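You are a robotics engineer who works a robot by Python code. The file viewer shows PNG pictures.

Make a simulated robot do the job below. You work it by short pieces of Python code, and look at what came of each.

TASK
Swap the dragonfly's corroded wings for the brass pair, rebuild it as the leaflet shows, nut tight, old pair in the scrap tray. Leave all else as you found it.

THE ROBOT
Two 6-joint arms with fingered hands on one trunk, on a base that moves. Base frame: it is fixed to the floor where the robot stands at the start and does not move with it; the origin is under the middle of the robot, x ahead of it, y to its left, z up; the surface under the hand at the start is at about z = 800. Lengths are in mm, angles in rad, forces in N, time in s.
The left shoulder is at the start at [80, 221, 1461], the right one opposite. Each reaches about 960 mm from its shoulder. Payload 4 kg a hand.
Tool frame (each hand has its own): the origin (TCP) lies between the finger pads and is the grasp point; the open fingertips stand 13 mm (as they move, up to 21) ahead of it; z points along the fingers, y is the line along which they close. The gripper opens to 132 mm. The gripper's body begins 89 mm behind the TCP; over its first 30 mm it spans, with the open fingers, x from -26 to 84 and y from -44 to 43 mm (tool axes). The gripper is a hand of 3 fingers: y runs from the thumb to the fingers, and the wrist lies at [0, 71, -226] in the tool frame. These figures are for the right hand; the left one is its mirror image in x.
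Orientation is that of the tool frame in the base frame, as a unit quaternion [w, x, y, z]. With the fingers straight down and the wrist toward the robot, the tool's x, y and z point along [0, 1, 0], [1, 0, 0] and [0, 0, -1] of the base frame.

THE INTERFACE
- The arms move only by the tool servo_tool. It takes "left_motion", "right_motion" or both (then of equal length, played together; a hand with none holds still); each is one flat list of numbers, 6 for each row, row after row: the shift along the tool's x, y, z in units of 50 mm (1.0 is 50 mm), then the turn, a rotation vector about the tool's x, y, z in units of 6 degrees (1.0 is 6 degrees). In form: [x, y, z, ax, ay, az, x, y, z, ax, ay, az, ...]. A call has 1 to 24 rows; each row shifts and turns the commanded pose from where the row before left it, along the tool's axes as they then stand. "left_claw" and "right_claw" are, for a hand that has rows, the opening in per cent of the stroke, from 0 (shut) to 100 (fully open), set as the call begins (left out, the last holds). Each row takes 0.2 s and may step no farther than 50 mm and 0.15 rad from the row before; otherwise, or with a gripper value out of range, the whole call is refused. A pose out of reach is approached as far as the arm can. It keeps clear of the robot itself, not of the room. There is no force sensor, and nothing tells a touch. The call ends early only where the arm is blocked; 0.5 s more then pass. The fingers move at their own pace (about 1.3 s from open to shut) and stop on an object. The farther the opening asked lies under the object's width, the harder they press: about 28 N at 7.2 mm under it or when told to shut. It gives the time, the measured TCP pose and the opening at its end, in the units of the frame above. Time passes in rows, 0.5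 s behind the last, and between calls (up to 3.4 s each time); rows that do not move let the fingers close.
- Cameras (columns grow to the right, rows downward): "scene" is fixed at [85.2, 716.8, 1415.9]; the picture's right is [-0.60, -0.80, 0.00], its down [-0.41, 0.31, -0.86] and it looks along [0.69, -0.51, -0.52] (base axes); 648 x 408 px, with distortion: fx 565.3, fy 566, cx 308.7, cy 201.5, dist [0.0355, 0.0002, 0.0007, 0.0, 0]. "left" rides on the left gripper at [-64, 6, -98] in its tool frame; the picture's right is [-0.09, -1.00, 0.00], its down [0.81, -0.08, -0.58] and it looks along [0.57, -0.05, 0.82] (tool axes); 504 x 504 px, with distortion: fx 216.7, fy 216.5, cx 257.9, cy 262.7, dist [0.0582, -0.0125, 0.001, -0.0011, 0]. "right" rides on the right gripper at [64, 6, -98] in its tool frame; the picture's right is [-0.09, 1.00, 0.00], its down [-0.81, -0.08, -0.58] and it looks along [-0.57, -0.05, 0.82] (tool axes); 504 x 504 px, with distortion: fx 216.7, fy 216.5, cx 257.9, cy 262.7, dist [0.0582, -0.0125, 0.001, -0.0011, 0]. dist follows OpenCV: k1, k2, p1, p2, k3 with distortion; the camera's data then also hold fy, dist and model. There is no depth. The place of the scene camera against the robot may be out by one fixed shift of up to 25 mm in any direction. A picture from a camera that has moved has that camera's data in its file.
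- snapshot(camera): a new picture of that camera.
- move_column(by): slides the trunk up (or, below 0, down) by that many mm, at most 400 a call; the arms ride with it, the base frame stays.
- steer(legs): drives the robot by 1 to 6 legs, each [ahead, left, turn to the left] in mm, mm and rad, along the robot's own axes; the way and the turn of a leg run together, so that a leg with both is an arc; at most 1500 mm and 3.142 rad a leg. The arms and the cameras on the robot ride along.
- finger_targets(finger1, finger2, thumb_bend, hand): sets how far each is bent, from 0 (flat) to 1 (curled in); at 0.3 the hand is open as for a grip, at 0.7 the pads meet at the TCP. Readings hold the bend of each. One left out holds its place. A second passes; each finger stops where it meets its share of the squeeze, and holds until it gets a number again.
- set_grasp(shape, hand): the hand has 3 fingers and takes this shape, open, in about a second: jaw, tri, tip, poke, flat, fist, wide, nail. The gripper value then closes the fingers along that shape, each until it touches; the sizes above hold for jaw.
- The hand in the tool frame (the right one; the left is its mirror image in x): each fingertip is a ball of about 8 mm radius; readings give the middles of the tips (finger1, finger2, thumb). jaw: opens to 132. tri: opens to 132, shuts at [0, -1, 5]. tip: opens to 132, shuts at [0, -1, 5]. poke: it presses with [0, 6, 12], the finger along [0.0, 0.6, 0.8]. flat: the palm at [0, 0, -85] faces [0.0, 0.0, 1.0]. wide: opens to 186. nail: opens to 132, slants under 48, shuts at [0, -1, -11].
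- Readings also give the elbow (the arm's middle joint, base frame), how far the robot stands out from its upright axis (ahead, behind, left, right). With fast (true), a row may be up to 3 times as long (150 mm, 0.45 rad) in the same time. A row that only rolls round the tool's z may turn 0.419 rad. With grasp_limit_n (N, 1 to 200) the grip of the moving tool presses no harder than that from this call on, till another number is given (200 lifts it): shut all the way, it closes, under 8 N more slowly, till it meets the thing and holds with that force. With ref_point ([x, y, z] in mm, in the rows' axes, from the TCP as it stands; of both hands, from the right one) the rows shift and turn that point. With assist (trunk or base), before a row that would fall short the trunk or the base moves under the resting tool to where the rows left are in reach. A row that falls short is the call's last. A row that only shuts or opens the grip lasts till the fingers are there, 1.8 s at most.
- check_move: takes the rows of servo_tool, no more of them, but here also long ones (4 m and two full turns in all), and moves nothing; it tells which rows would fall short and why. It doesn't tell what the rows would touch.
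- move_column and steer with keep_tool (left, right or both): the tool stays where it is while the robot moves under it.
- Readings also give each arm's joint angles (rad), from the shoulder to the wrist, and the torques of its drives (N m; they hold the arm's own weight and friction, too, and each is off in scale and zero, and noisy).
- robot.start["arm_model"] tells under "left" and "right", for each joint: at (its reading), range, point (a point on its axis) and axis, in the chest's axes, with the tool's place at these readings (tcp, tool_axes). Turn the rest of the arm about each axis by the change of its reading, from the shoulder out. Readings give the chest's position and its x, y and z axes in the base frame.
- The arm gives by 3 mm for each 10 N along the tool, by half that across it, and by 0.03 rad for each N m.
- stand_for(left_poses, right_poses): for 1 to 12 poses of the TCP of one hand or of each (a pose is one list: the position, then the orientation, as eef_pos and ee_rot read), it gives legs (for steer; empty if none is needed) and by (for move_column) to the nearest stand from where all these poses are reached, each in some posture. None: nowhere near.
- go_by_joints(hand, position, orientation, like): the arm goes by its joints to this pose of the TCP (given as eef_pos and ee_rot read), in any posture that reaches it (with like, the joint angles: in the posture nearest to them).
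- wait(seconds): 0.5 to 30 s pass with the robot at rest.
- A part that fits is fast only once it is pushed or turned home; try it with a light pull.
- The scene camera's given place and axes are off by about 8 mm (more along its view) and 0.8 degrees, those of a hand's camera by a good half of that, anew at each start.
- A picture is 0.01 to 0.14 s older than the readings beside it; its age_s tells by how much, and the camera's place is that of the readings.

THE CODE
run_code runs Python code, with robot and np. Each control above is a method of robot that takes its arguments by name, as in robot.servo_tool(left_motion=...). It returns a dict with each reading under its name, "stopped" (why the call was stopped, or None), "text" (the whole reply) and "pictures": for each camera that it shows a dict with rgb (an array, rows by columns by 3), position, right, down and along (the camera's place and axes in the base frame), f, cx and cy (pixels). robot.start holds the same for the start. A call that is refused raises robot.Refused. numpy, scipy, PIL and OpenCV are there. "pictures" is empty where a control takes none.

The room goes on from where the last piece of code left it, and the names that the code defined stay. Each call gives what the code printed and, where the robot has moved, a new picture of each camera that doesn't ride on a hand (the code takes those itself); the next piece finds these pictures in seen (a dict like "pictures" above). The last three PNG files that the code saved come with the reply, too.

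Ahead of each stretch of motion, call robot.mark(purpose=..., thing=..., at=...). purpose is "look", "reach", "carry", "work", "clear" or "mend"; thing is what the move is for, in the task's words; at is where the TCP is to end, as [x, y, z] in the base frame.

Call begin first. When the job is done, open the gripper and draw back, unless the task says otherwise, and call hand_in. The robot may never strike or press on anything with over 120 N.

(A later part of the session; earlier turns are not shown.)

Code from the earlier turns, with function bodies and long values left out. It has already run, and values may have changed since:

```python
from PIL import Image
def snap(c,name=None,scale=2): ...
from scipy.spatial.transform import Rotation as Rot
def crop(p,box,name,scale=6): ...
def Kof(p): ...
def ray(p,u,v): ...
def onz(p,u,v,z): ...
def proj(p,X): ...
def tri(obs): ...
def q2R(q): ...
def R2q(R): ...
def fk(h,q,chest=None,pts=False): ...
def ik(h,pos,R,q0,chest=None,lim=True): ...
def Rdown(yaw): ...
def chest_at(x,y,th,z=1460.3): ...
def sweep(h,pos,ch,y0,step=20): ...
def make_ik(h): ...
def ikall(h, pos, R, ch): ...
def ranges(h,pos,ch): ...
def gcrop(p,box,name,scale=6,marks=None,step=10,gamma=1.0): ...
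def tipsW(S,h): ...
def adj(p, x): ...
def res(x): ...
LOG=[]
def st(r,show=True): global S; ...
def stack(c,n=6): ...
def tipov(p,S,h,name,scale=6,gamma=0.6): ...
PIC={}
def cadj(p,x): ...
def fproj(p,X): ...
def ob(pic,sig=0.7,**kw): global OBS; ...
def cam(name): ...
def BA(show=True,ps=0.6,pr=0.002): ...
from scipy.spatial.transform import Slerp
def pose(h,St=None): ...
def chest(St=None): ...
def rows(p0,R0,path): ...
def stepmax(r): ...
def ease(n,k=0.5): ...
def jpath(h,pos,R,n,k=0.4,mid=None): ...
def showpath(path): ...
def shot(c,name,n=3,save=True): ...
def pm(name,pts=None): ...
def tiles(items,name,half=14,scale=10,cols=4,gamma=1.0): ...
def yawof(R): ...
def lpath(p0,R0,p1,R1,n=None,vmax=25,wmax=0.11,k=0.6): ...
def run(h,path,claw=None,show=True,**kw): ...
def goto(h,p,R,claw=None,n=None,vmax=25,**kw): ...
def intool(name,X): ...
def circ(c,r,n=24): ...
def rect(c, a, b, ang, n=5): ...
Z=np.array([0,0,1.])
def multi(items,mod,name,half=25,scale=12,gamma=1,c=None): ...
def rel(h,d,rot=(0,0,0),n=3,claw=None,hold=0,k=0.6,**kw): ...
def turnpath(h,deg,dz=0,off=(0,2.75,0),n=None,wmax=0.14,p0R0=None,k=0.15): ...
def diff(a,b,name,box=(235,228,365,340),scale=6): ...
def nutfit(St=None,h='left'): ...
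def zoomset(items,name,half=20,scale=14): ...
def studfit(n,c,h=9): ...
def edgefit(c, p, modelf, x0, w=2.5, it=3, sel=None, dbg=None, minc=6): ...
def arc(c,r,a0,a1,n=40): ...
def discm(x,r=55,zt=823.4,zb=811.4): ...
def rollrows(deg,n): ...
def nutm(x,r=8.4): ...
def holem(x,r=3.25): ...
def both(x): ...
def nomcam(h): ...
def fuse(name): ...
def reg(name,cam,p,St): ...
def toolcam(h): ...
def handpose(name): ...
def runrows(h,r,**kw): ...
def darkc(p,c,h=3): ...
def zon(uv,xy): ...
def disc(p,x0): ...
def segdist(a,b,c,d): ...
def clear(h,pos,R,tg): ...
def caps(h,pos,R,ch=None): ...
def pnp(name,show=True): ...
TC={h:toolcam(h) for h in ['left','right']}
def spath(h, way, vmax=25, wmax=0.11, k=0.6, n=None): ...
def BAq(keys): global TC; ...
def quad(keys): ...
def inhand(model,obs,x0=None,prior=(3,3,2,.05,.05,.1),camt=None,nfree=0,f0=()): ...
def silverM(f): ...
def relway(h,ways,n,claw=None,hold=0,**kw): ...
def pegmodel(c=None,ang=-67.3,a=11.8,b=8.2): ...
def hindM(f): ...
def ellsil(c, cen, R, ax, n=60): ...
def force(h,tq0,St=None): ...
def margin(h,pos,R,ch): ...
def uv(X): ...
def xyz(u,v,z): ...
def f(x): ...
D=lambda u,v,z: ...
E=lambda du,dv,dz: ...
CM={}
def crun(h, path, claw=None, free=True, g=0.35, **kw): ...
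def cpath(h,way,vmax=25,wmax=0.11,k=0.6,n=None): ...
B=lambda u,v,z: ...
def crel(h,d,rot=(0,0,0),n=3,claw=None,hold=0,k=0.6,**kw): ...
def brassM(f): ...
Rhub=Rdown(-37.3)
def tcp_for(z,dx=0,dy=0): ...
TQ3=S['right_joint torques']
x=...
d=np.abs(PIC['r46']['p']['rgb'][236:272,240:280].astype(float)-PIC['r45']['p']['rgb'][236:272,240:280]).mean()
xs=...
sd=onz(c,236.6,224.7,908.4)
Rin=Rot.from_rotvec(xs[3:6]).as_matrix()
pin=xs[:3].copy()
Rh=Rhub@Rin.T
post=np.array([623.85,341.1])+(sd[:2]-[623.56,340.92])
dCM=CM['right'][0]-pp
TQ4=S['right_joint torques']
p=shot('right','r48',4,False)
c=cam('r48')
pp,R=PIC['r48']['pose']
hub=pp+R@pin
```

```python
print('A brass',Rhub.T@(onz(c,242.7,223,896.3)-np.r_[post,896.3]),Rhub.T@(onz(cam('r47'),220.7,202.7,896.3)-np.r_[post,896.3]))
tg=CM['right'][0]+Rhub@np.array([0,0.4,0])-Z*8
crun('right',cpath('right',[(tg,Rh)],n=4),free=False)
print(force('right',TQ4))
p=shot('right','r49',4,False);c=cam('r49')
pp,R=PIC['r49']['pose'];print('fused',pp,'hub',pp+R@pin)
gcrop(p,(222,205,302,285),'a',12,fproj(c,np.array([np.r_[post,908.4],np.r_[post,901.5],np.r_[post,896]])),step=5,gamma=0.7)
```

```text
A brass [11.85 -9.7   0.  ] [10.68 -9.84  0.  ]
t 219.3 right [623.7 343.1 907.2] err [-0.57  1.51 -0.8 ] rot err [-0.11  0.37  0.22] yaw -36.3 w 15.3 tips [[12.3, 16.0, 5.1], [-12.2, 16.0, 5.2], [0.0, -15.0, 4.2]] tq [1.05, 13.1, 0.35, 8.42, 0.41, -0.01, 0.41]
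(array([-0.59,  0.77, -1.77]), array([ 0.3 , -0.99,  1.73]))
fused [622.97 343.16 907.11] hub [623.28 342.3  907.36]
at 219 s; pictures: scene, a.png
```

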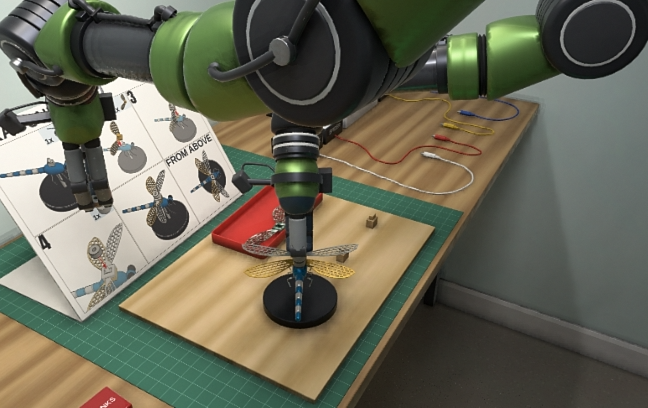

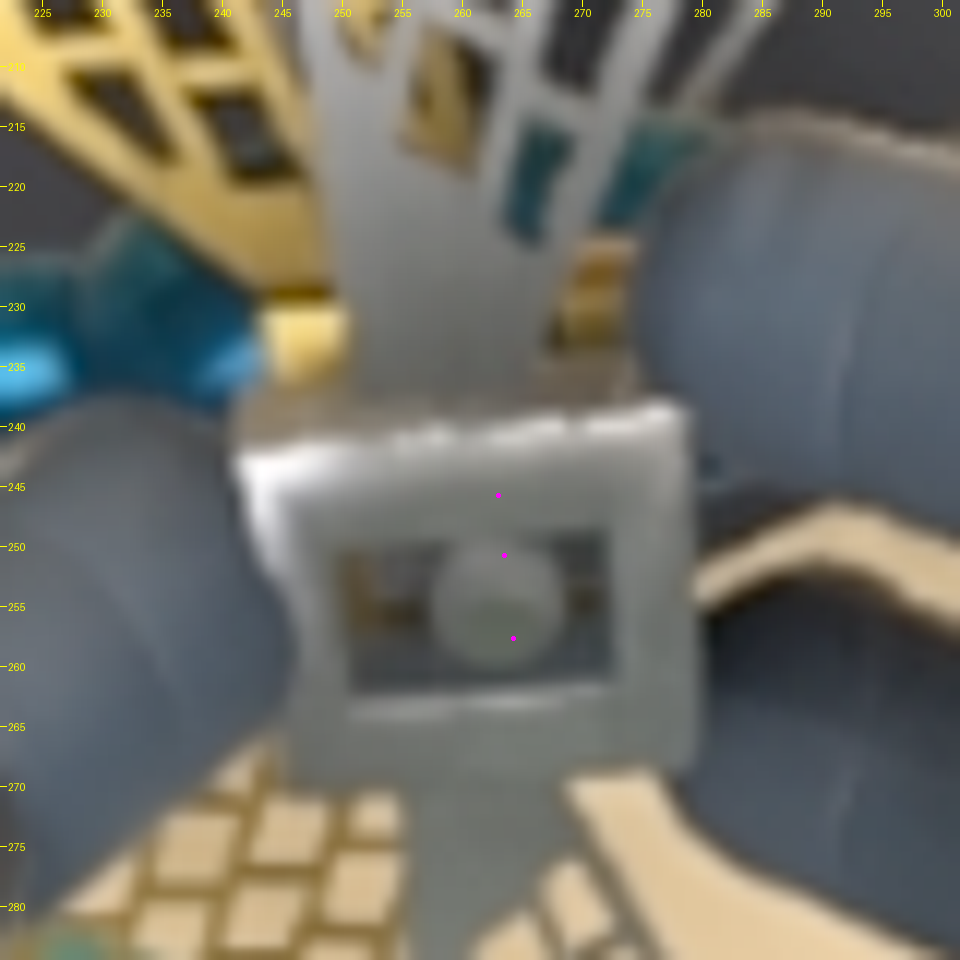

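```python
p0=CM['right'][0];dy=Rhub@np.array([0,0.9,0])
crun('right',[(p0+dy-Z*d,Rh) for d in (0.5,2.5,4.5,5.7)],free=False)
print(force('right',TQ4))
p=shot('right','r50',4,False);c=cam('r50')
pp,R=PIC['r50']['pose'];print('fused',pp,'hub',pp+R@pin)
gcrop(p,(222,205,302,285),'a',12,fproj(c,np.array([np.r_[post,908.4],np.r_[post,901.5],np.r_[post,896]])),step=5,gamma=0.7)
tiles([('r50',(303,25)),('r50',(292,330))],'c',half=25,scale=9,cols=2)
```

```text
t 220.5 right [624.6 342.9 902.5] err [-0.38  1.86  0.2 ] rot err [0.04 0.32 0.23] yaw -36.3 w 15.4 tips [[12.3, 16.0, 5.1], [-12.2, 16.0, 5.2], [0.9, -15.1, 2.9]] tq [0.99, 12.95, 0.22, 7.59, 0.2, 0.02, 0.43]
(array([-0.38,  0.5 , -3.55]), array([ 0.23, -0.72,  3.53]))
fused [624.19 343.16 902.85] hub [624.5 342.3 903.1]
at 220 s; pictures: scene, a.png, c.png
```

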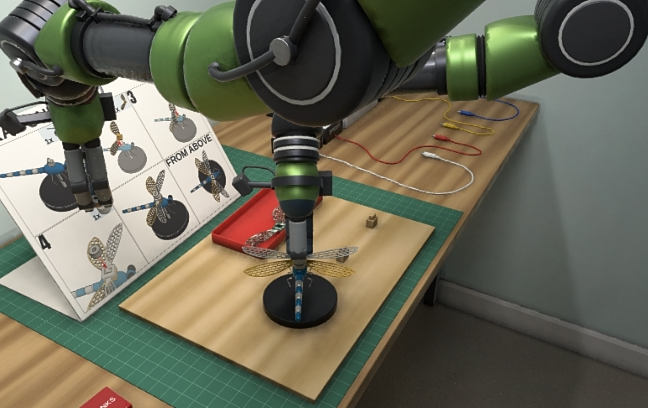

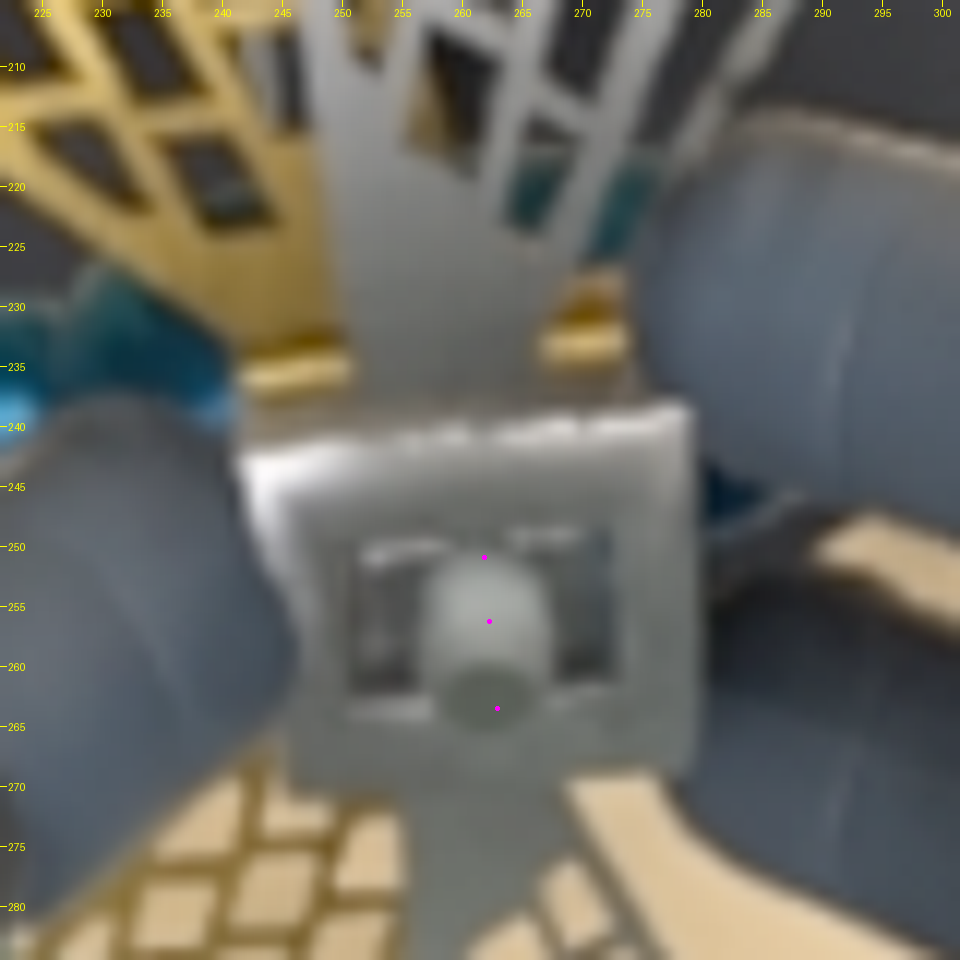

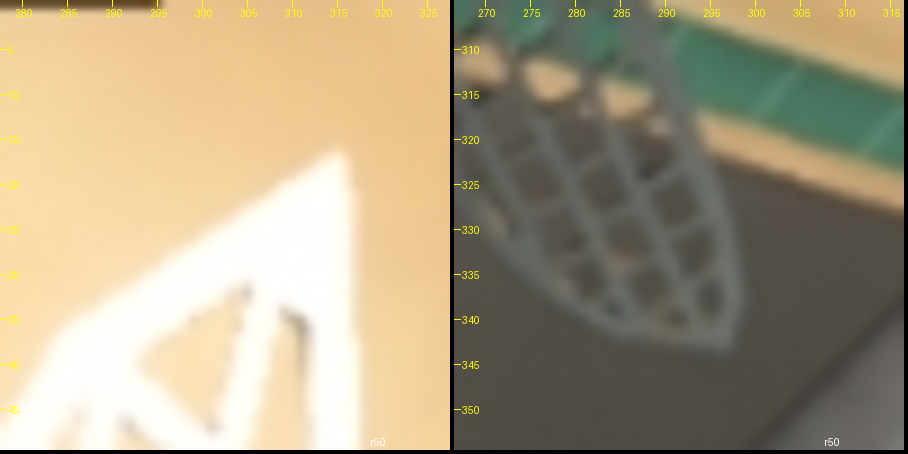

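```python
robot.mark(purpose='clear',thing='silver wings',at=[624.5,341,925])
crun('right',[tuple(CM['right'])]*2,claw=25,free=False)
p=shot('right','r51',4,False);c=cam('r51')
pp,R=PIC['r51']['pose'];print('fused',pp)
gcrop(p,(222,205,302,285),'a',12,None,step=5,gamma=0.7)
tiles([('r51',(308,25)),('r51',(292,330))],'c',half=25,scale=9,cols=2)
last=None
for L in LOG:
    r=np.array(L['right_eef_pos']);l=np.array(L['left_eef_pos'])
    if L['clock']<135: print(L['clock'],'R',r.round(0),round(yawof(q2R(L['right_ee_rot']))),'L',l,round(yawof(q2R(L['left_ee_rot']))),L['left_width'],L['left_joint torques'][6],L['left_joint angles'][6],L['left_fingertips'][2])
```

```text
t 221.8 right [624.2 341.8 901.7] err [-0.78  0.76 -0.6 ] rot err [-0.11  0.37  0.22] yaw -36.3 w 32.2 tips [[11.5, 24.0, 6.5], [-12.3, 24.0, 6.0], [0.2, -25.1, 4.0]] tq [1.03, 13.35, 0.41, 8.26, 0.32, -0.2, 0.55]
fused [624.1  342.38 901.48]
1.6 R [ 680.  -32. 1140.] 0 L [ 528.2  684.3 1137.8] 0 131.8 0.04 -0.768 [-1.0, -75.0, 3.8]
4.4 R [ 793.  421. 1140.] 24 L [ 369.8 1019.1 1138.3] 24 131.8 -0.2 -0.77 [-1.0, -75.0, 3.8]
10.5 R [697. 167. 935.] -67 L [ 616.1  343.5 1011.6] -150 42.4 -0.34 -2.351 [-0.1, -29.9, 3.4]
12.1 R [697. 167. 935.] -67 L [616.6 349.9 944.2] -175 34.5 -0.1 -2.822 [-0.1, -26.0, 3.9]
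13.3 R [697. 167. 935.] -67 L [619.3 351.9 915.3] -175 24.7 -0.04 -2.801 [0.1, -22.3, 4.1]
14.3 R [697. 168. 959.] -67 L [618.9 352.3 913.4] -175 24.9 -0.24 -2.78 [0.1, -22.3, 4.1]
15.9 R [697. 168. 959.] -67 L [618.6 351.9 913.5] -175 6.2 0.1 -2.782 [-0.5, -12.3, 4.2]
17.2 R [697. 168. 959.] -67 L [617.9 353.2 914.5] -155 5.4 0.51 -2.314 [-0.5, -12.3, 4.2]
20.2 R [696. 168. 957.] -67 L [615.9 351.6 914.2] -85 5.4 0.27 -1.173 [-0.9, -11.4, 4.7]
25.3 R [697. 168. 957.] -67 L [623.3 343.8 915. ] 80 5.7 0.27 1.321 [-0.9, -11.4, 4.7]
28.2 R [697. 168. 957.] -67 L [624.8 351.4 916.3] 160 5.4 0.0 2.777 [0.8, -12.0, 4.1]
28.9 R [697. 168. 957.] -67 L [624.5 351.5 916.7] 160 5.3 0.13 2.779 [0.8, -12.0, 4.1]
29.5 R [697. 168. 957.] -67 L [623.8 351.2 916.8] 160 5.6 0.11 2.782 [0.8, -12.0, 4.1]
35.8 R [697. 168. 957.] -67 L [623.3 348.9 923.2] -175 39.4 -0.18 -2.8 [-0.5, -29.5, 4.0]
36.8 R [696. 168. 957.] -67 L [624.  349.  914.8] -175 23.5 -0.16 -2.791 [0.4, -18.2, 3.5]
38.0 R [696. 168. 957.] -67 L [622.7 348.8 915.6] -175 12.6 -0.19 -2.791 [0.6, -13.6, 5.3]
44.0 R [698. 168. 957.] -67 L [620.5 348.9 916.1] 8 14.4 0.1 0.251 [-0.2, -16.3, 3.2]
49.0 R [697. 167. 958.] -67 L [623.5 346.6 919.5] 160 14.3 -0.56 2.794 [-0.1, -15.7, 4.0]
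55.0 R [697. 168. 958.] -67 L [627.  351.8 922.3] -175 40.1 -0.24 -2.801 [0.0, -28.3, 3.6]
56.0 R [696. 168. 958.] -67 L [626.2 346.4 916.6] -175 23.3 -0.1 -2.786 [-0.3, -17.7, 3.7]
60.5 R [697. 168. 958.] -67 L [622.7 351.4 916.6] -75 9.9 0.05 -1.025 [-0.2, -10.9, 3.2]
64.9 R [696. 167. 958.] -67 L [624.  344.6 916.7] 60 10.1 0.02 1.033 [-0.2, -10.9, 3.2]
68.8 R [697. 168. 958.] -67 L [629.4 348.3 917.6] 160 10.1 -0.3 2.77 [-0.2, -10.9, 3.2]
75.3 R [696. 168. 958.] -67 L [629.2 348.4 921.7] -175 41.5 -0.21 -2.796 [0.1, -28.3, 4.2]
76.3 R [696. 168. 958.] -67 L [628.3 347.6 914.6] -175 23.2 -0.06 -2.784 [0.1, -18.1, 3.9]
81.4 R [696. 167. 958.] -67 L [622.1 347.5 916. ] -56 6.4 0.37 -0.724 [-0.1, -9.6, 3.1]
82.6 R [697. 167. 958.] -67 L [625.7 347.6 920. ] -55 29.4 -0.14 -0.723 [-0.2, -21.4, 3.9]
84.0 R [697. 167. 958.] -67 L [623.  347.4 917. ] -56 16.9 -0.33 -0.717 [0.0, -13.7, 2.2]
87.6 R [697. 167. 958.] -67 L [622.5 341.6 916.6] 15 14.0 0.19 0.361 [-0.6, -11.9, 2.1]
92.1 R [697. 168. 958.] -67 L [628.7 343.2 917.9] 160 13.2 0.07 2.784 [-0.6, -11.9, 2.1]
93.0 R [697. 168. 958.] -67 L [628.6 344.6 918.9] 160 13.1 0.04 2.784 [-0.6, -11.9, 2.1]
99.0 R [697. 168. 958.] -67 L [628.2 344.1 924.4] -176 39.3 -0.19 -2.801 [0.0, -28.5, 4.0]
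100.2 R [696. 168. 958.] -67 L [628.5 344.1 919. ] -176 21.9 -0.12 -2.791 [0.8, -16.9, 2.9]
105.5 R [697. 167. 958.] -67 L [623.8 344.4 916.1] -20 9.2 0.07 -0.173 [-0.3, -10.8, 3.1]
110.8 R [696. 168. 958.] -67 L [629.8 342.2 917.8] 160 9.2 -0.35 2.782 [-0.2, -11.6, 3.2]
116.9 R [696. 168. 958.] -67 L [629.5 344.8 921.7] -176 41.0 -0.09 -2.801 [-0.3, -28.8, 3.6]
118.0 R [696. 168. 958.] -67 L [630.6 341.9 916.6] -176 22.5 -0.13 -2.789 [0.1, -14.8, 2.4]
123.7 R [697. 168. 958.] -67 L [622.6 343.7 918.5] -20 13.9 -0.24 -0.166 [0.0, -11.1, 1.6]
129.0 R [696. 167. 958.] -67 L [630.3 340.  920.2] 160 12.0 -0.06 2.787 [0.0, -11.1, 1.6]
130.0 R [696. 168. 958.] -67 L [629.2 340.1 923.5] 160 12.0 -0.21 2.789 [0.0, -11.1, 1.6]
130.9 R [696. 168. 958.] -67 L [628.2 341.  955.3] 160 11.9 -0.02 2.819 [0.0, -11.1, 1.6]
at 222 s; pictures: scene, a.png, c.png
```

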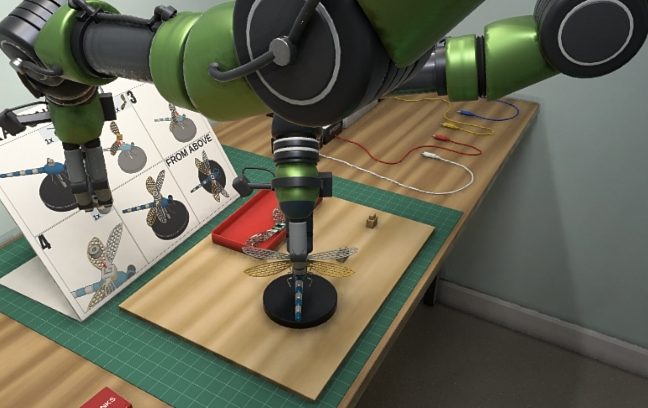

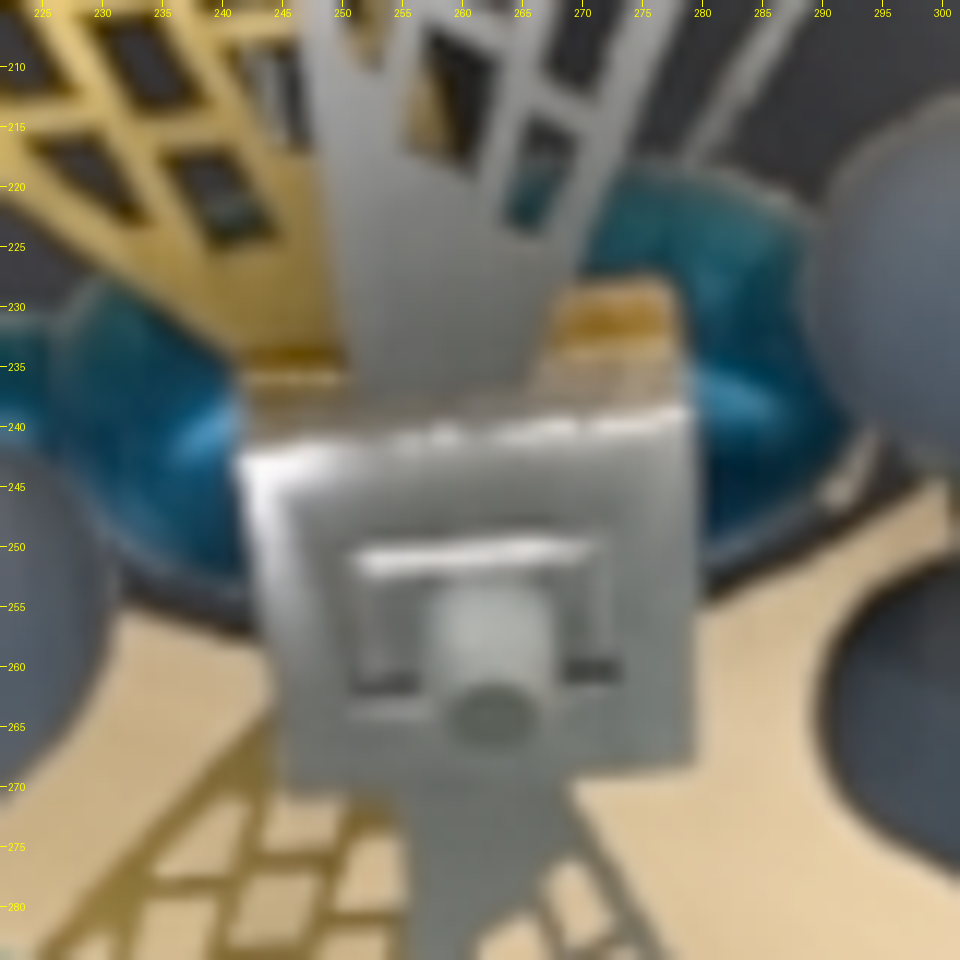

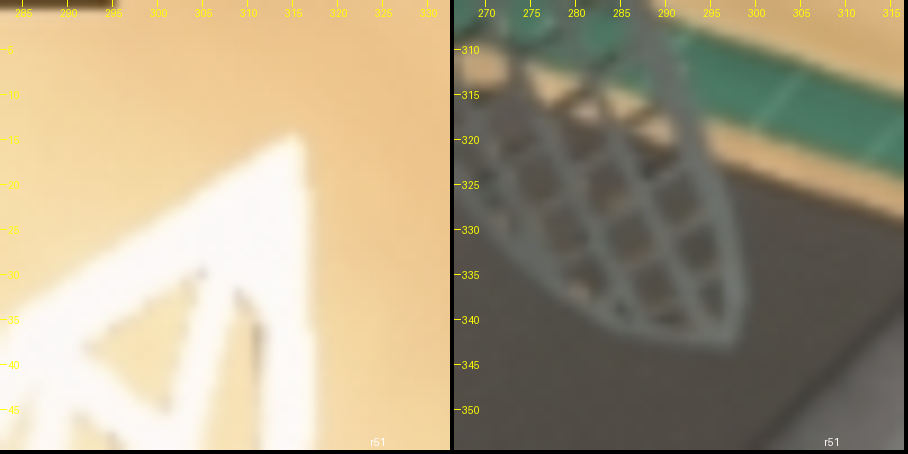

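```python
x=inhand(silverM,dict(F=(315.6,14),N=(297.7,343.2),A=(241,241.8),B=(279,238.4),C=(279.5,268.3),D=(245.2,271.2)),x0=[0,0,0,0,0,0.],prior=(30,30,30,.05,.05,.5))
Rw=R@Rot.from_rotvec(x[3:6]).as_matrix();print('silver hub',pp+R@x[:3],yawof(Rw),Rw[:,2])
Ls=[L for L in LOG if L['clock']>189]
pl=np.mean([L['left_eef_pos'] for L in Ls],0);Rl=Rot.from_matrix([q2R(L['left_ee_rot']) for L in Ls]).mean().as_matrix();print(pl,np.std([L['left_eef_pos'] for L in Ls],0),yawof(Rl),len(Ls))
CM['left']=[pl,Rl]
print(PIC['l40']['pose'][0],PIC['l39']['pose'][0],PIC['l38']['pose'][0],yawof(PIC['l40']['pose'][1]))
p0,R0=CM['right'];Rg=Rdown(-67);sl=Slerp([0,1],Rot.from_matrix([R0,Rg]))
pr=cpath('right',[(p0+Z*16,R0),(np.array([640,305,945.]),sl(0.25).as_matrix()),(np.array([697,168,958.]),Rg)],n=13,k=0.6)
pl_=cpath('left',[(np.array([665,398,990.]),Rdown(160)),(np.array([628.3,340.05,955.1]),Rdown(160))],n=14,k=0.7)
pr=pr+[pr[-1]]*7;pl_=[tuple(CM['left'])]*6+pl_
for i in range(0,20,2):
    a=caps('right',*pr[i]);b=caps('left',*pl_[i])
    print(i,pr[i][0].round(0),pl_[i][0].round(0),round(min(segdist(s[0],s[1],t[0],t[1])-s[2]-t[2] for s in a[1:] for t in b[1:])))
print(stepmax(rows(*CM['right'],pr)),stepmax(rows(*CM['left'],pl_)))
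```

```text
pos [-0.25  0.78 -0.39] rot [2.04 0.88 0.88] free [] sd [0.19 0.12 0.3 ] [1.21 0.32 0.13] res 0.6
silver hub [624.57 341.73 901.89] -37.2466904572291 [-0. -0. -1.]
[ 770.36  558.87 1010.1 ] [0.52 0.31 0.61] 160.04980040375517 21
[628.27 340.05 955.13] [628.66 340.16 924.03] [629.54 340.02 920.63] 159.59516835194097
0 [625. 341. 908.] [ 770.  559. 1010.] 115
2 [626. 338. 925.] [ 770.  559. 1010.] 111
4 [638. 310. 944.] [ 770.  559. 1010.] 127
6 [653. 274. 951.] [ 764.  550. 1010.] 149
8 [670. 234. 956.] [ 743.  518. 1009.] 159
10 [686. 195. 958.] [ 716.  476. 1005.] 157
12 [697. 168. 958.] [687. 433. 998.] 138
14 [697. 168. 958.] [662. 394. 989.] 101
16 [697. 168. 958.] [643. 364. 974.] 74
18 [697. 168. 958.] [631. 345. 959.] 59
(np.float64(22.4389376711036), np.float64(0.06420181200772744)) (np.float64(26.573499886294588), np.float64(0.000313906229749137))
at 222 s; pictures: none, as the robot has not moved
```

```python
robot.mark(purpose='carry',thing='nut',at=[628.3,340.0,920.0])
st(robot.servo_tool(right_motion=rows(*CM['right'],pr),left_motion=rows(*CM['left'],pl_)))
CM['right']=list(pr[-1]);CM['left']=list(pl_[-1])
print(pose('left')[0]-CM['left'][0],pose('right')[0]-CM['right'][0],S['left_fingertips'],S['left_joint torques'])
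TL=S['left_joint torques']
p=shot('left','l50',4,False);q=shot('scene','s50',3,False);pr_=shot('right','r52',3,False)
a=gcrop(PIC['l40']['p'],(170,150,340,320),None,4,None,step=10);b=gcrop(p,(170,150,340,320),None,4,None,step=10)
W=Image.new('RGB',(a.width*2+4,a.height));W.paste(a,(0,0));W.paste(b,(a.width+4,0));W.save('a.png')
gcrop(p,(0,0,504,504),'b',2,None,step=50);gcrop(pr_,(0,0,504,504),'c',2,None,step=50)
print(PIC['l50']['pose'][0])
```

```text
t 226.2 stopped None base [156.3, 175.2, 0.408] chest [159.2, 178.6, 1584.3]
left [628.6, 338.8, 955.6] yaw 160.1 z [0.003, -0.005, -1.0] w 11.5 jaw q [-0.527, 0.108, 0.0, 1.478, 0.194, -0.908, 2.847]
right [695.5, 168.1, 959.2] yaw -66.9 z [-0.004, -0.003, -1.0] w 32.6 jaw q [0.182, 0.089, 0.0, 1.51, 0.691, -1.702, 1.456]
[ 0.3  -1.25  0.5 ] [-1.5  0.1  1.2] [[-11.7, 13.2, 3.8], [11.1, 8.6, 3.5], [-0.4, -10.7, 1.5]] [0.18, 9.31, 1.42, 6.46, 0.32, 0.29, -0.07]
[628.62 339.87 955.83]
at 226 s; pictures: scene, a.png, b.png, c.png
```

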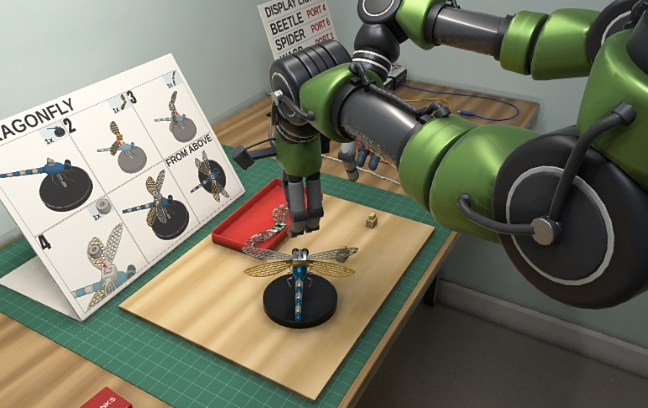

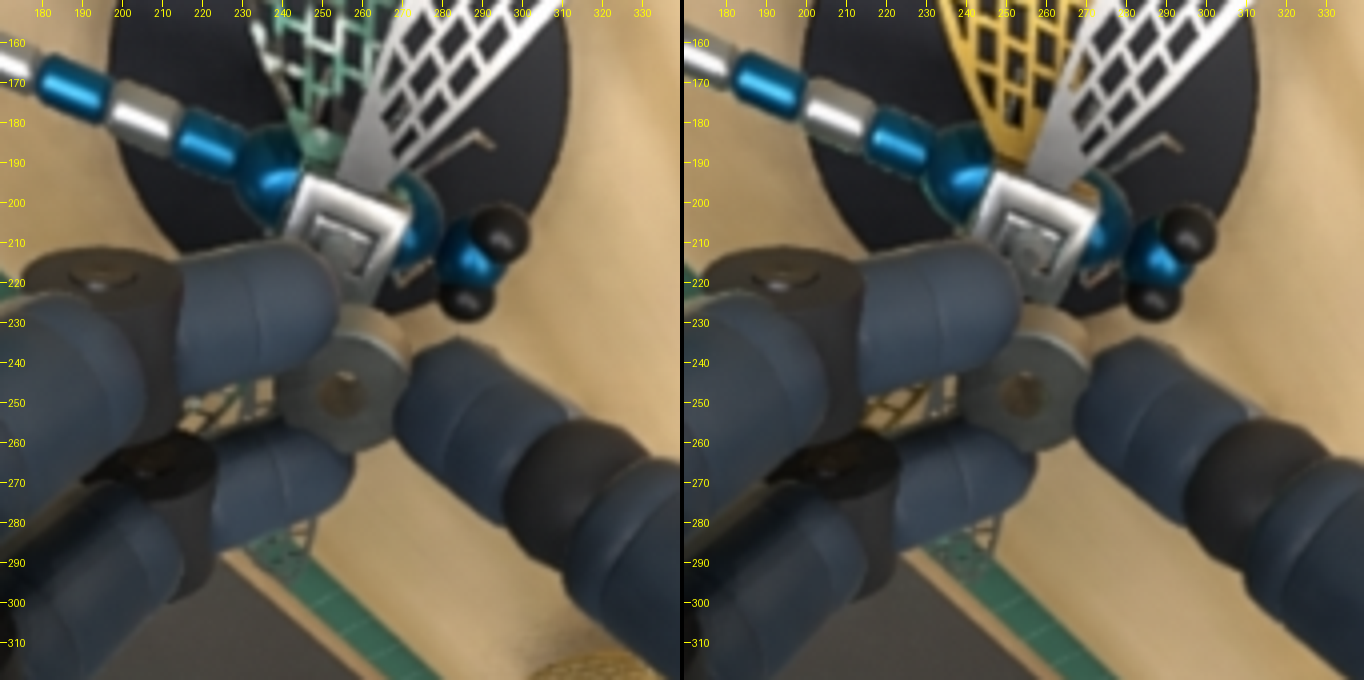

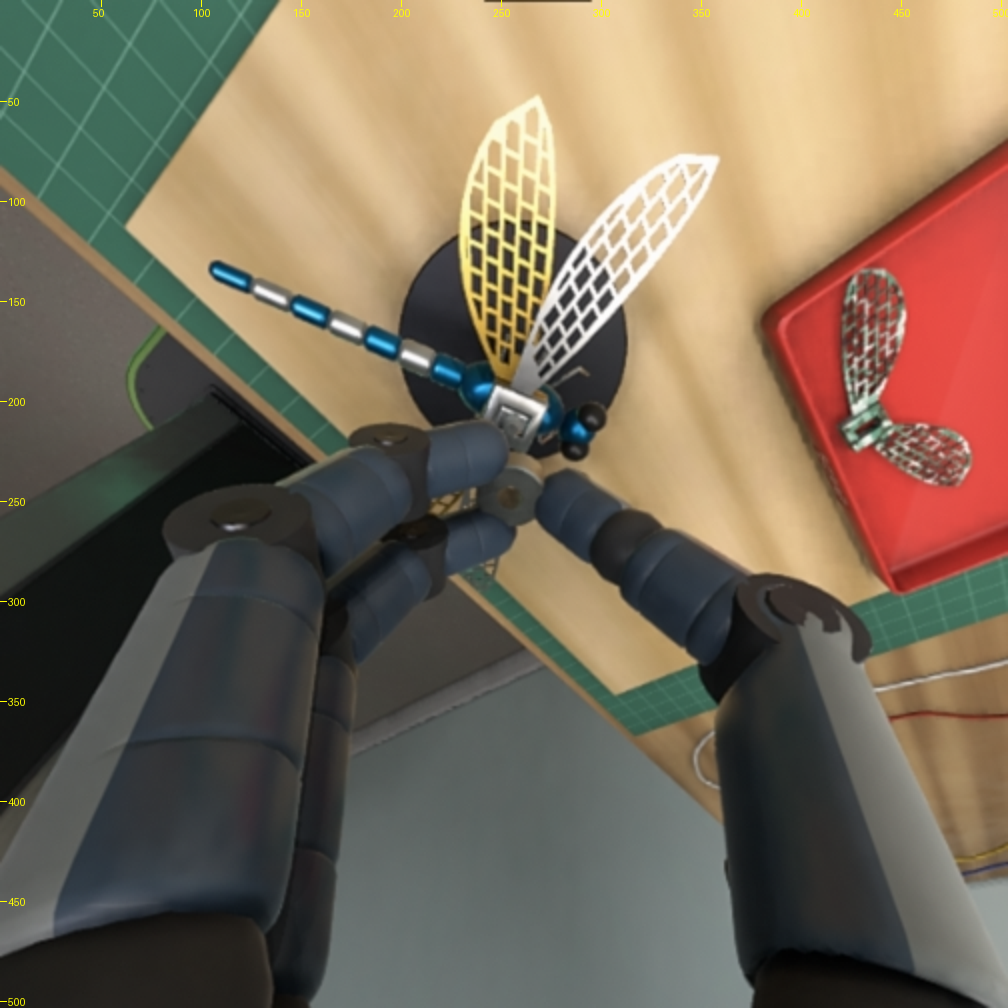

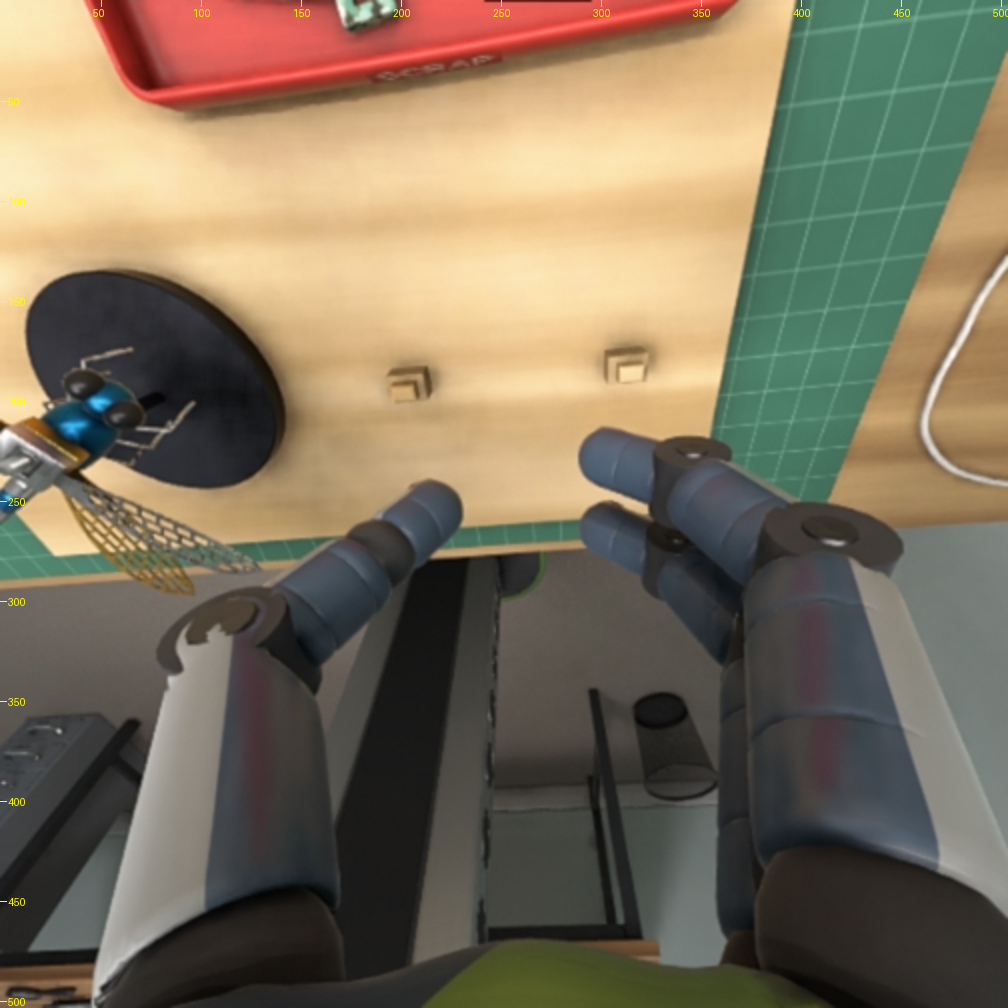

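```python
tiles([('l50',(255,243)),('l50',(256,208)),('l38',(258,240)),('l39',(258,240))],'a',half=26,scale=11,cols=2,gamma=0.7)
```

```text
at 226 s; pictures: a.png
```

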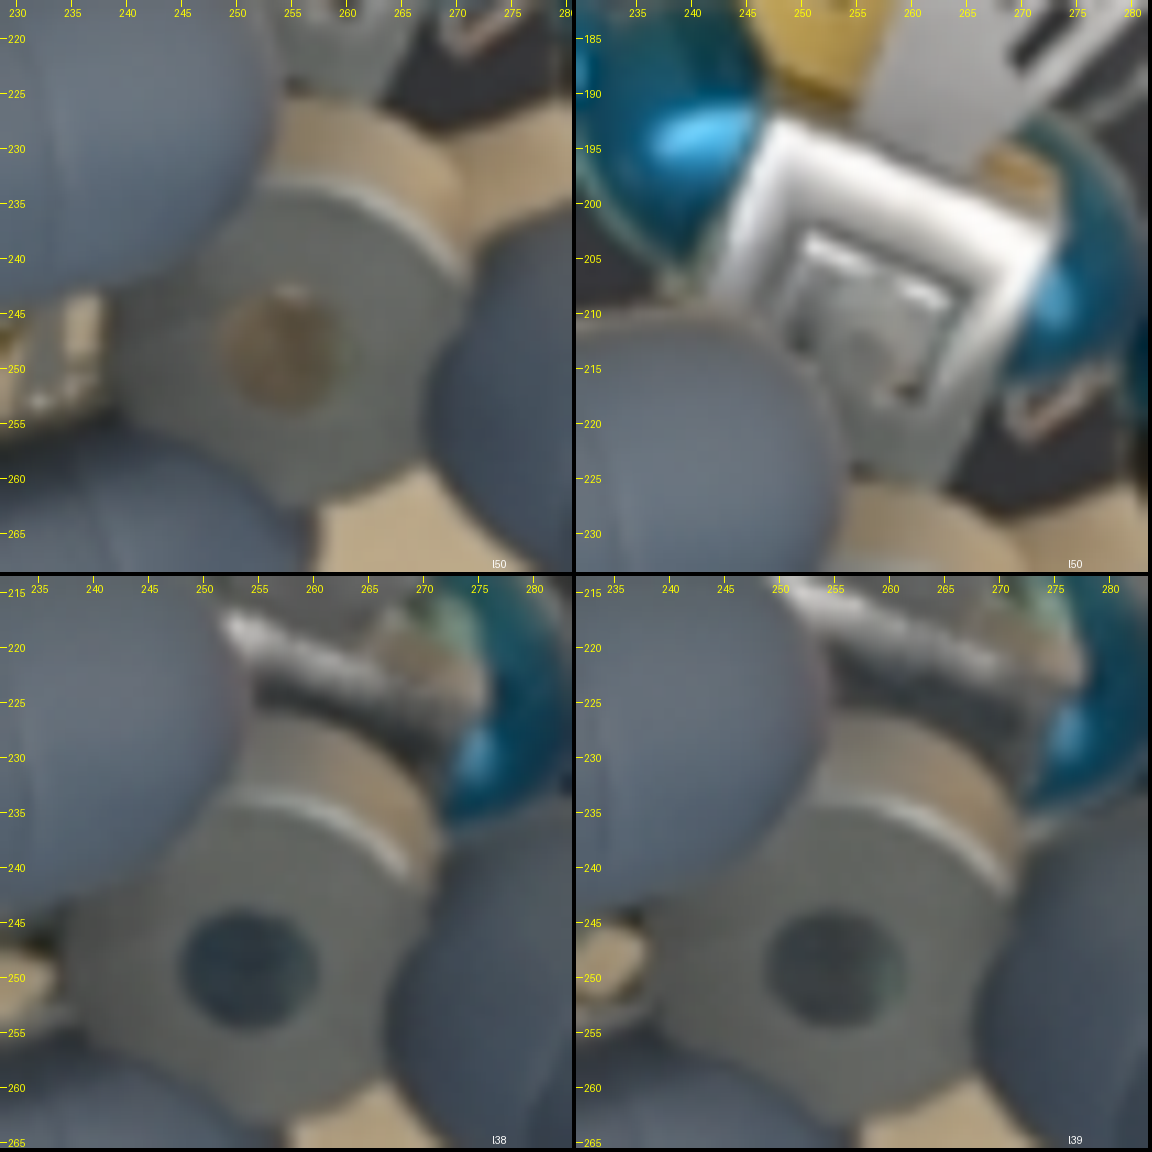

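```python
cl=TC['left'];p=PIC['l50']['p']
def nutmodel(x,Rn=8.55,Rh_=3.2):
    c0=np.array(x[:3]);ax=np.array([x[3],x[4],1.])
    P1,T1=arc(c0,Rh_,0,345,24);P2,T2=arc(c0,Rn,-30,30,1)
    return P1,T1
# hole + visible outer arcs
def sil(x):
    c0=np.array(x[:3]);Ps=[];Ts=[]
    for cc,r,a0,a1,n in [(c0,3.2,0,345,24),(c0,8.55,-38,-8,7),(c0,8.55,72,98,6),(c0+np.array([x[3],x[4],10]),8.55,178,250,12)]:
        P,T=arc(cc,r,a0,a1,n);Ps.append(P);Ts.append(T)
    return np.vstack(Ps),np.vstack(Ts)
for zz in [0,1,2]:
    X=onz(dict(cl),254.4,248.4,zz);print(zz,X,fproj(cl,np.array([X+[8.55,0,0],X-[8.55,0,0],X+[0,8.55,0],X-[0,8.55,0],X+[-8.55,0,10],X+[0,-8.55,10]])).round(1).tolist())
X=onz(cl,254.4,248.4,0.5)
gcrop(p,(228,216,282,270),'a',17,fproj(cl,sil(np.r_[X,0,0])[0]),step=5,gamma=0.7)
c=cam('l50');pp,R=PIC['l50']['pose']
Hc=np.array([onz(c,*u,901.9) for u in [(247,191.5),(273.5,201.8),(262.5,226)]]);print(Hc,np.linalg.norm(Hc[0]-Hc[1]),np.linalg.norm(Hc[1]-Hc[2]),(Hc[0]+Hc[2])/2)
sd=onz(c,255.6,213,908.4);print('stud',sd,'in tool',R.T@(sd-pp))
c4=cam('l40');print('l40 hub', (onz(c4,245.5,192,901.9)+onz(c4,261.5,226.3,901.9))/2)
```

```text
0 [-2.17  3.96  0.  ] [[252.9, 262.2], [256.1, 233.2], [237.3, 246.8], [271.3, 249.9], [256.3, 224.2], [270.4, 240.2]]
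1 [-1.56  3.92  1.  ] [[252.9, 262.1], [256.1, 233.4], [237.5, 246.9], [271.1, 249.9], [256.3, 224.4], [270.3, 240.3]]
2 [-0.95  3.88  2.  ] [[252.9, 262.0], [256.0, 233.6], [237.7, 246.9], [270.9, 249.9], [256.3, 224.7], [270.1, 240.3]]
[[622.96 355.65 901.9 ]
 [638.8  344.51 901.9 ]
 [627.26 328.57 901.9 ]] 19.367416011890384 19.674914826488326 [625.11 342.11 901.9 ]
stud [625.53 342.22 908.4 ] in tool [-1.37  3.87 47.41]
l40 hub [624.58 341.43 901.9 ]
at 226 s; pictures: a.png
```

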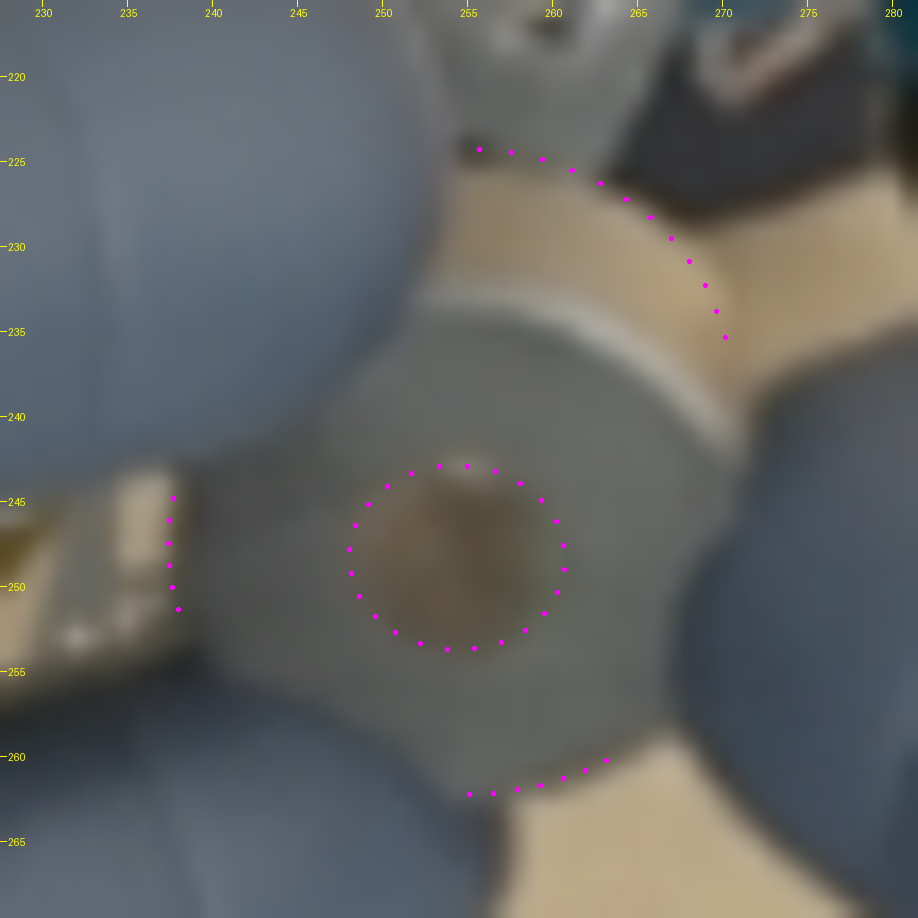

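```python
print(pp,CM['left'][0])
p0,R0=CM['left']
crun('left',cpath('left',[(p0-Z*34.5,R0)],n=6,k=0.8),g=0.3)
TL=S['left_joint torques']
p=shot('left','l51',4,False);c=cam('l51');pp,R=PIC['l51']['pose'];print('fused',pp)
tiles([('l51',(262,236)),('l38',(262,236)),('l51',(296,238)),('l38',(296,238)),('l50',(290,214)),('l40',(290,214))],'a',half=26,scale=8,cols=2,gamma=0.7)
```

```text
[628.62 339.87 955.83] [628.3  340.05 955.1 ]
t 227.8 left [627.9 340.  921.4] err [-0.4  -0.05  0.8 ] rot err [-0.48  0.08  0.21] yaw 160.2 w 11.5 tips [[-11.7, 13.2, 3.8], [11.1, 8.6, 3.5], [-0.4, -10.7, 1.5]] tq [0.98, 9.33, 1.71, 5.17, 0.33, 0.22, -0.14]
fused [628.06 340.17 921.77]
at 228 s; pictures: scene, a.png
```

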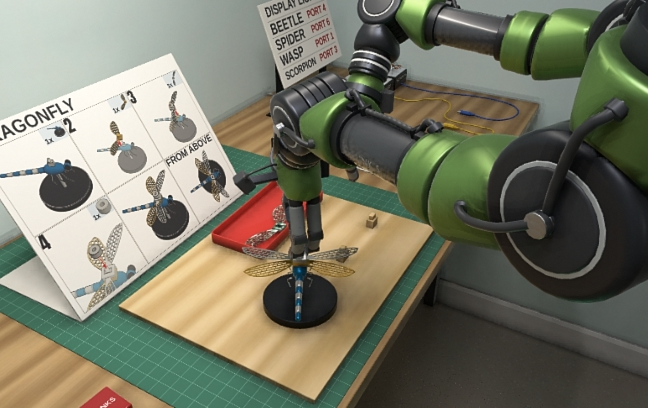

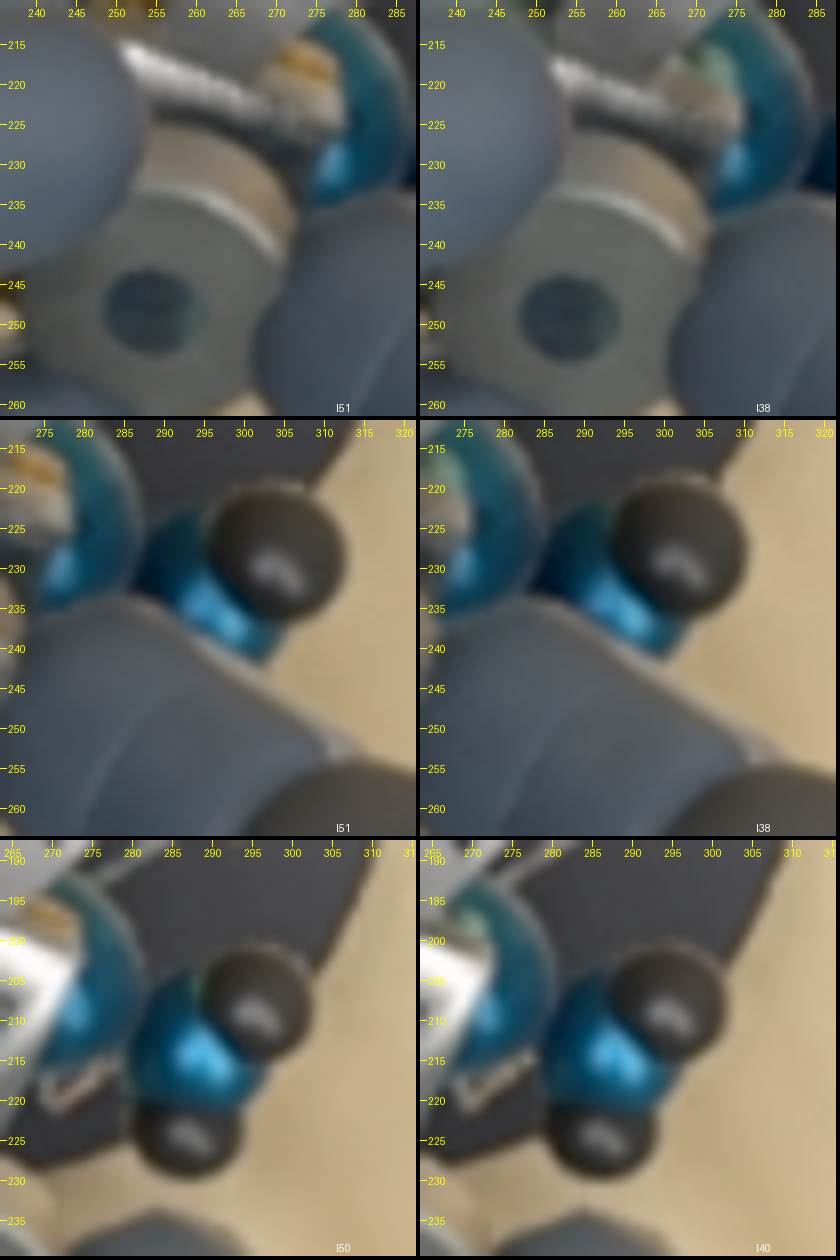

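```python
c5=cam('l50')
e50=onz(c5,295.4,207.9,884.1);e51=onz(c,304.2,228,884.1);k50=onz(c5,273.5,201.8,901.9);k51=onz(c,278.7,225.3,901.9)
print(e51-e50,k51-k50)
sd1=sd+(e51-e50)*0.6+(k51-k50)*0.4
print('stud in tool now',R.T@(sd1-pp))
c38=cam('l38');p38,R38=PIC['l38']['pose'];e38=onz(c38,301.9,227.2,884.1);print('stud in tool l38',R38.T@(sd+e38-e50-p38),'nut l38',onz(cl,254,249.2,0.5),'nut now',onz(cl,254.6,248.4,0.5))
```

```text
[ 0.35 -0.5   0.  ] [ 0.12 -1.22  0.  ]
stud in tool now [-0.51  2.6  13.36]
stud in tool l38 [-1.    4.3  12.16] nut l38 [-1.37  4.1   0.5 ] nut now [-1.88  3.84  0.5 ]
at 228 s; pictures: none, as the robot has not moved
```

```python
p0,R0=CM['left'];d=R0@np.array([0.5,-1.2,0])
robot.mark(purpose='carry',thing='nut',at=[float(v) for v in p0+d-Z*4.5])
crun('left',[(p0+d-Z*z,R0) for z in (1,2.7,4.2,5.0)],free=False)
print(force('left',TL))
p=shot('left','l52',4,False);c=cam('l52');pp,R=PIC['l52']['pose'];print('fused',pp)
tiles([('l52',(262,236)),('l38',(262,236)),('l52',(296,238)),('l38',(296,238))],'a',half=26,scale=9,cols=2,gamma=0.7)
```

```text
t 228.9 left [628.3 338.2 916.9] err [-0.84 -0.96  1.06] rot err [-0.34  0.06  0.15] yaw 160.2 w 11.9 tips [[-11.7, 13.2, 3.8], [11.9, 8.0, 2.5], [-0.4, -10.7, 1.5]] tq [2.64, 9.74, 2.09, 5.4, 0.12, 0.7, -0.16]
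(array([ 2.33,  0.93, -1.17]), array([-1.67, -1.88,  1.16]))
fused [627.86 338.24 917.11]
at 229 s; pictures: scene, a.png
```

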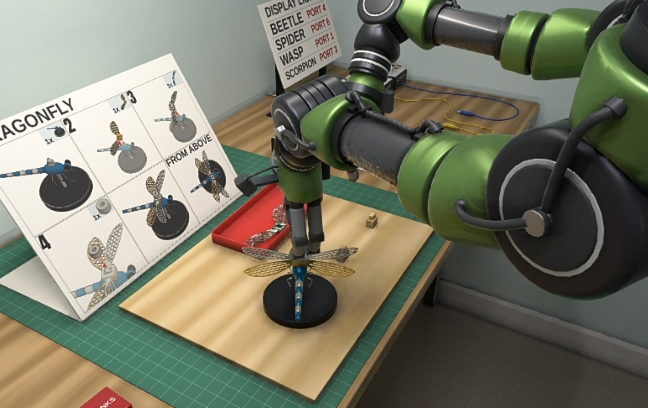

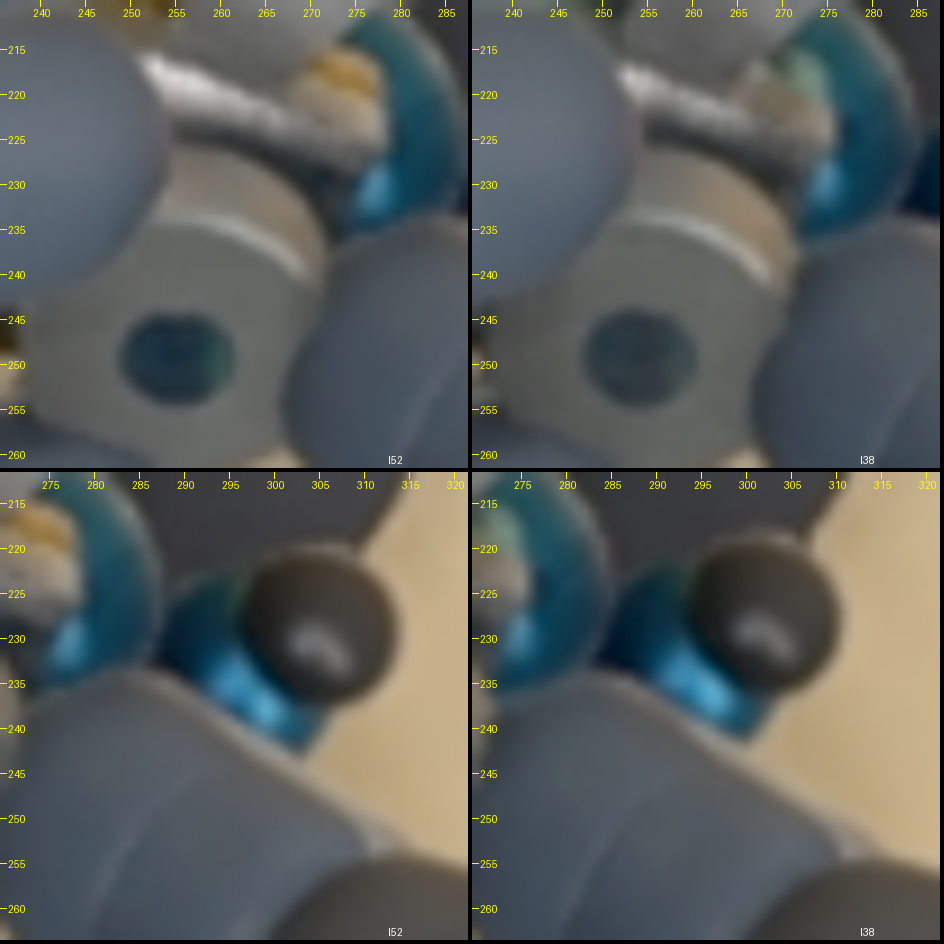

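```python
AX=CM['left'][0]-np.array([0.35,0.14,0])+CM['left'][1]@np.array([-1.4,3.6,0]);print('axis (cmd)',AX,CM['left'][0])
OFF=np.array([-1.4,3.6,0])
def lturn(y0,y1,z0,z1,n,k=0.2,zk=None):
    out=[]
    for t in ease(n,k):
        R=Rdown(y0+(y1-y0)*t);c=np.r_[AX[:2],0];out.append((c-R@OFF+Z*(z0+(z1-z0)*(t if zk is None else zk(t))),R))
    return out
z0=CM['left'][0][2]
robot.mark(purpose='work',thing='nut',at=[float(AX[0]),float(AX[1]),915.0])
path=lturn(160,-8,z0,z0-1.6,24,zk=lambda t:min(1,t*6)*0.7+0.3*t)
print(stepmax(rows(*CM['left'],path)))
crun('left',path,free=False)
print(force('left',TL),nutfit())
p=shot('left','l53',3,False);q=shot('scene','s53',3,False);print(PIC['l53']['pose'][0],disc(q,[626,340]))
gcrop(p,(170,160,340,320),'a',6,None,step=10,gamma=0.7)
gcrop(q,(240,215,360,335),'b',8,None,step=10)
```

```text
axis (cmd) [625.88 341.56 915.84] [629.14 339.16 915.84]
(np.float64(0.7926407475555369), np.float64(0.13430551000936933))
t 234.2 left [622.4 343.3 916. ] err [-0.11 -0.15  1.76] rot err [-0.32  0.02  0.3 ] yaw -7.7 w 12.3 tips [[-11.7, 13.2, 3.8], [11.9, 8.0, 2.5], [-0.4, -10.7, 1.5]] tq [-0.76, 15.26, 1.51, 4.06, 0.5, 1.25, -0.27]
(array([ 3.93, -1.9 , -0.88]), array([-1.36,  4.15,  0.89])) (array([-1.48,  3.41]), np.float64(14.150182267371472))
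[622.01 343.51 916.41] (array([626.02, 340.1 ]), np.int64(79), np.float64(0.1268051447679551))
at 234 s; pictures: scene, a.png, b.png
```

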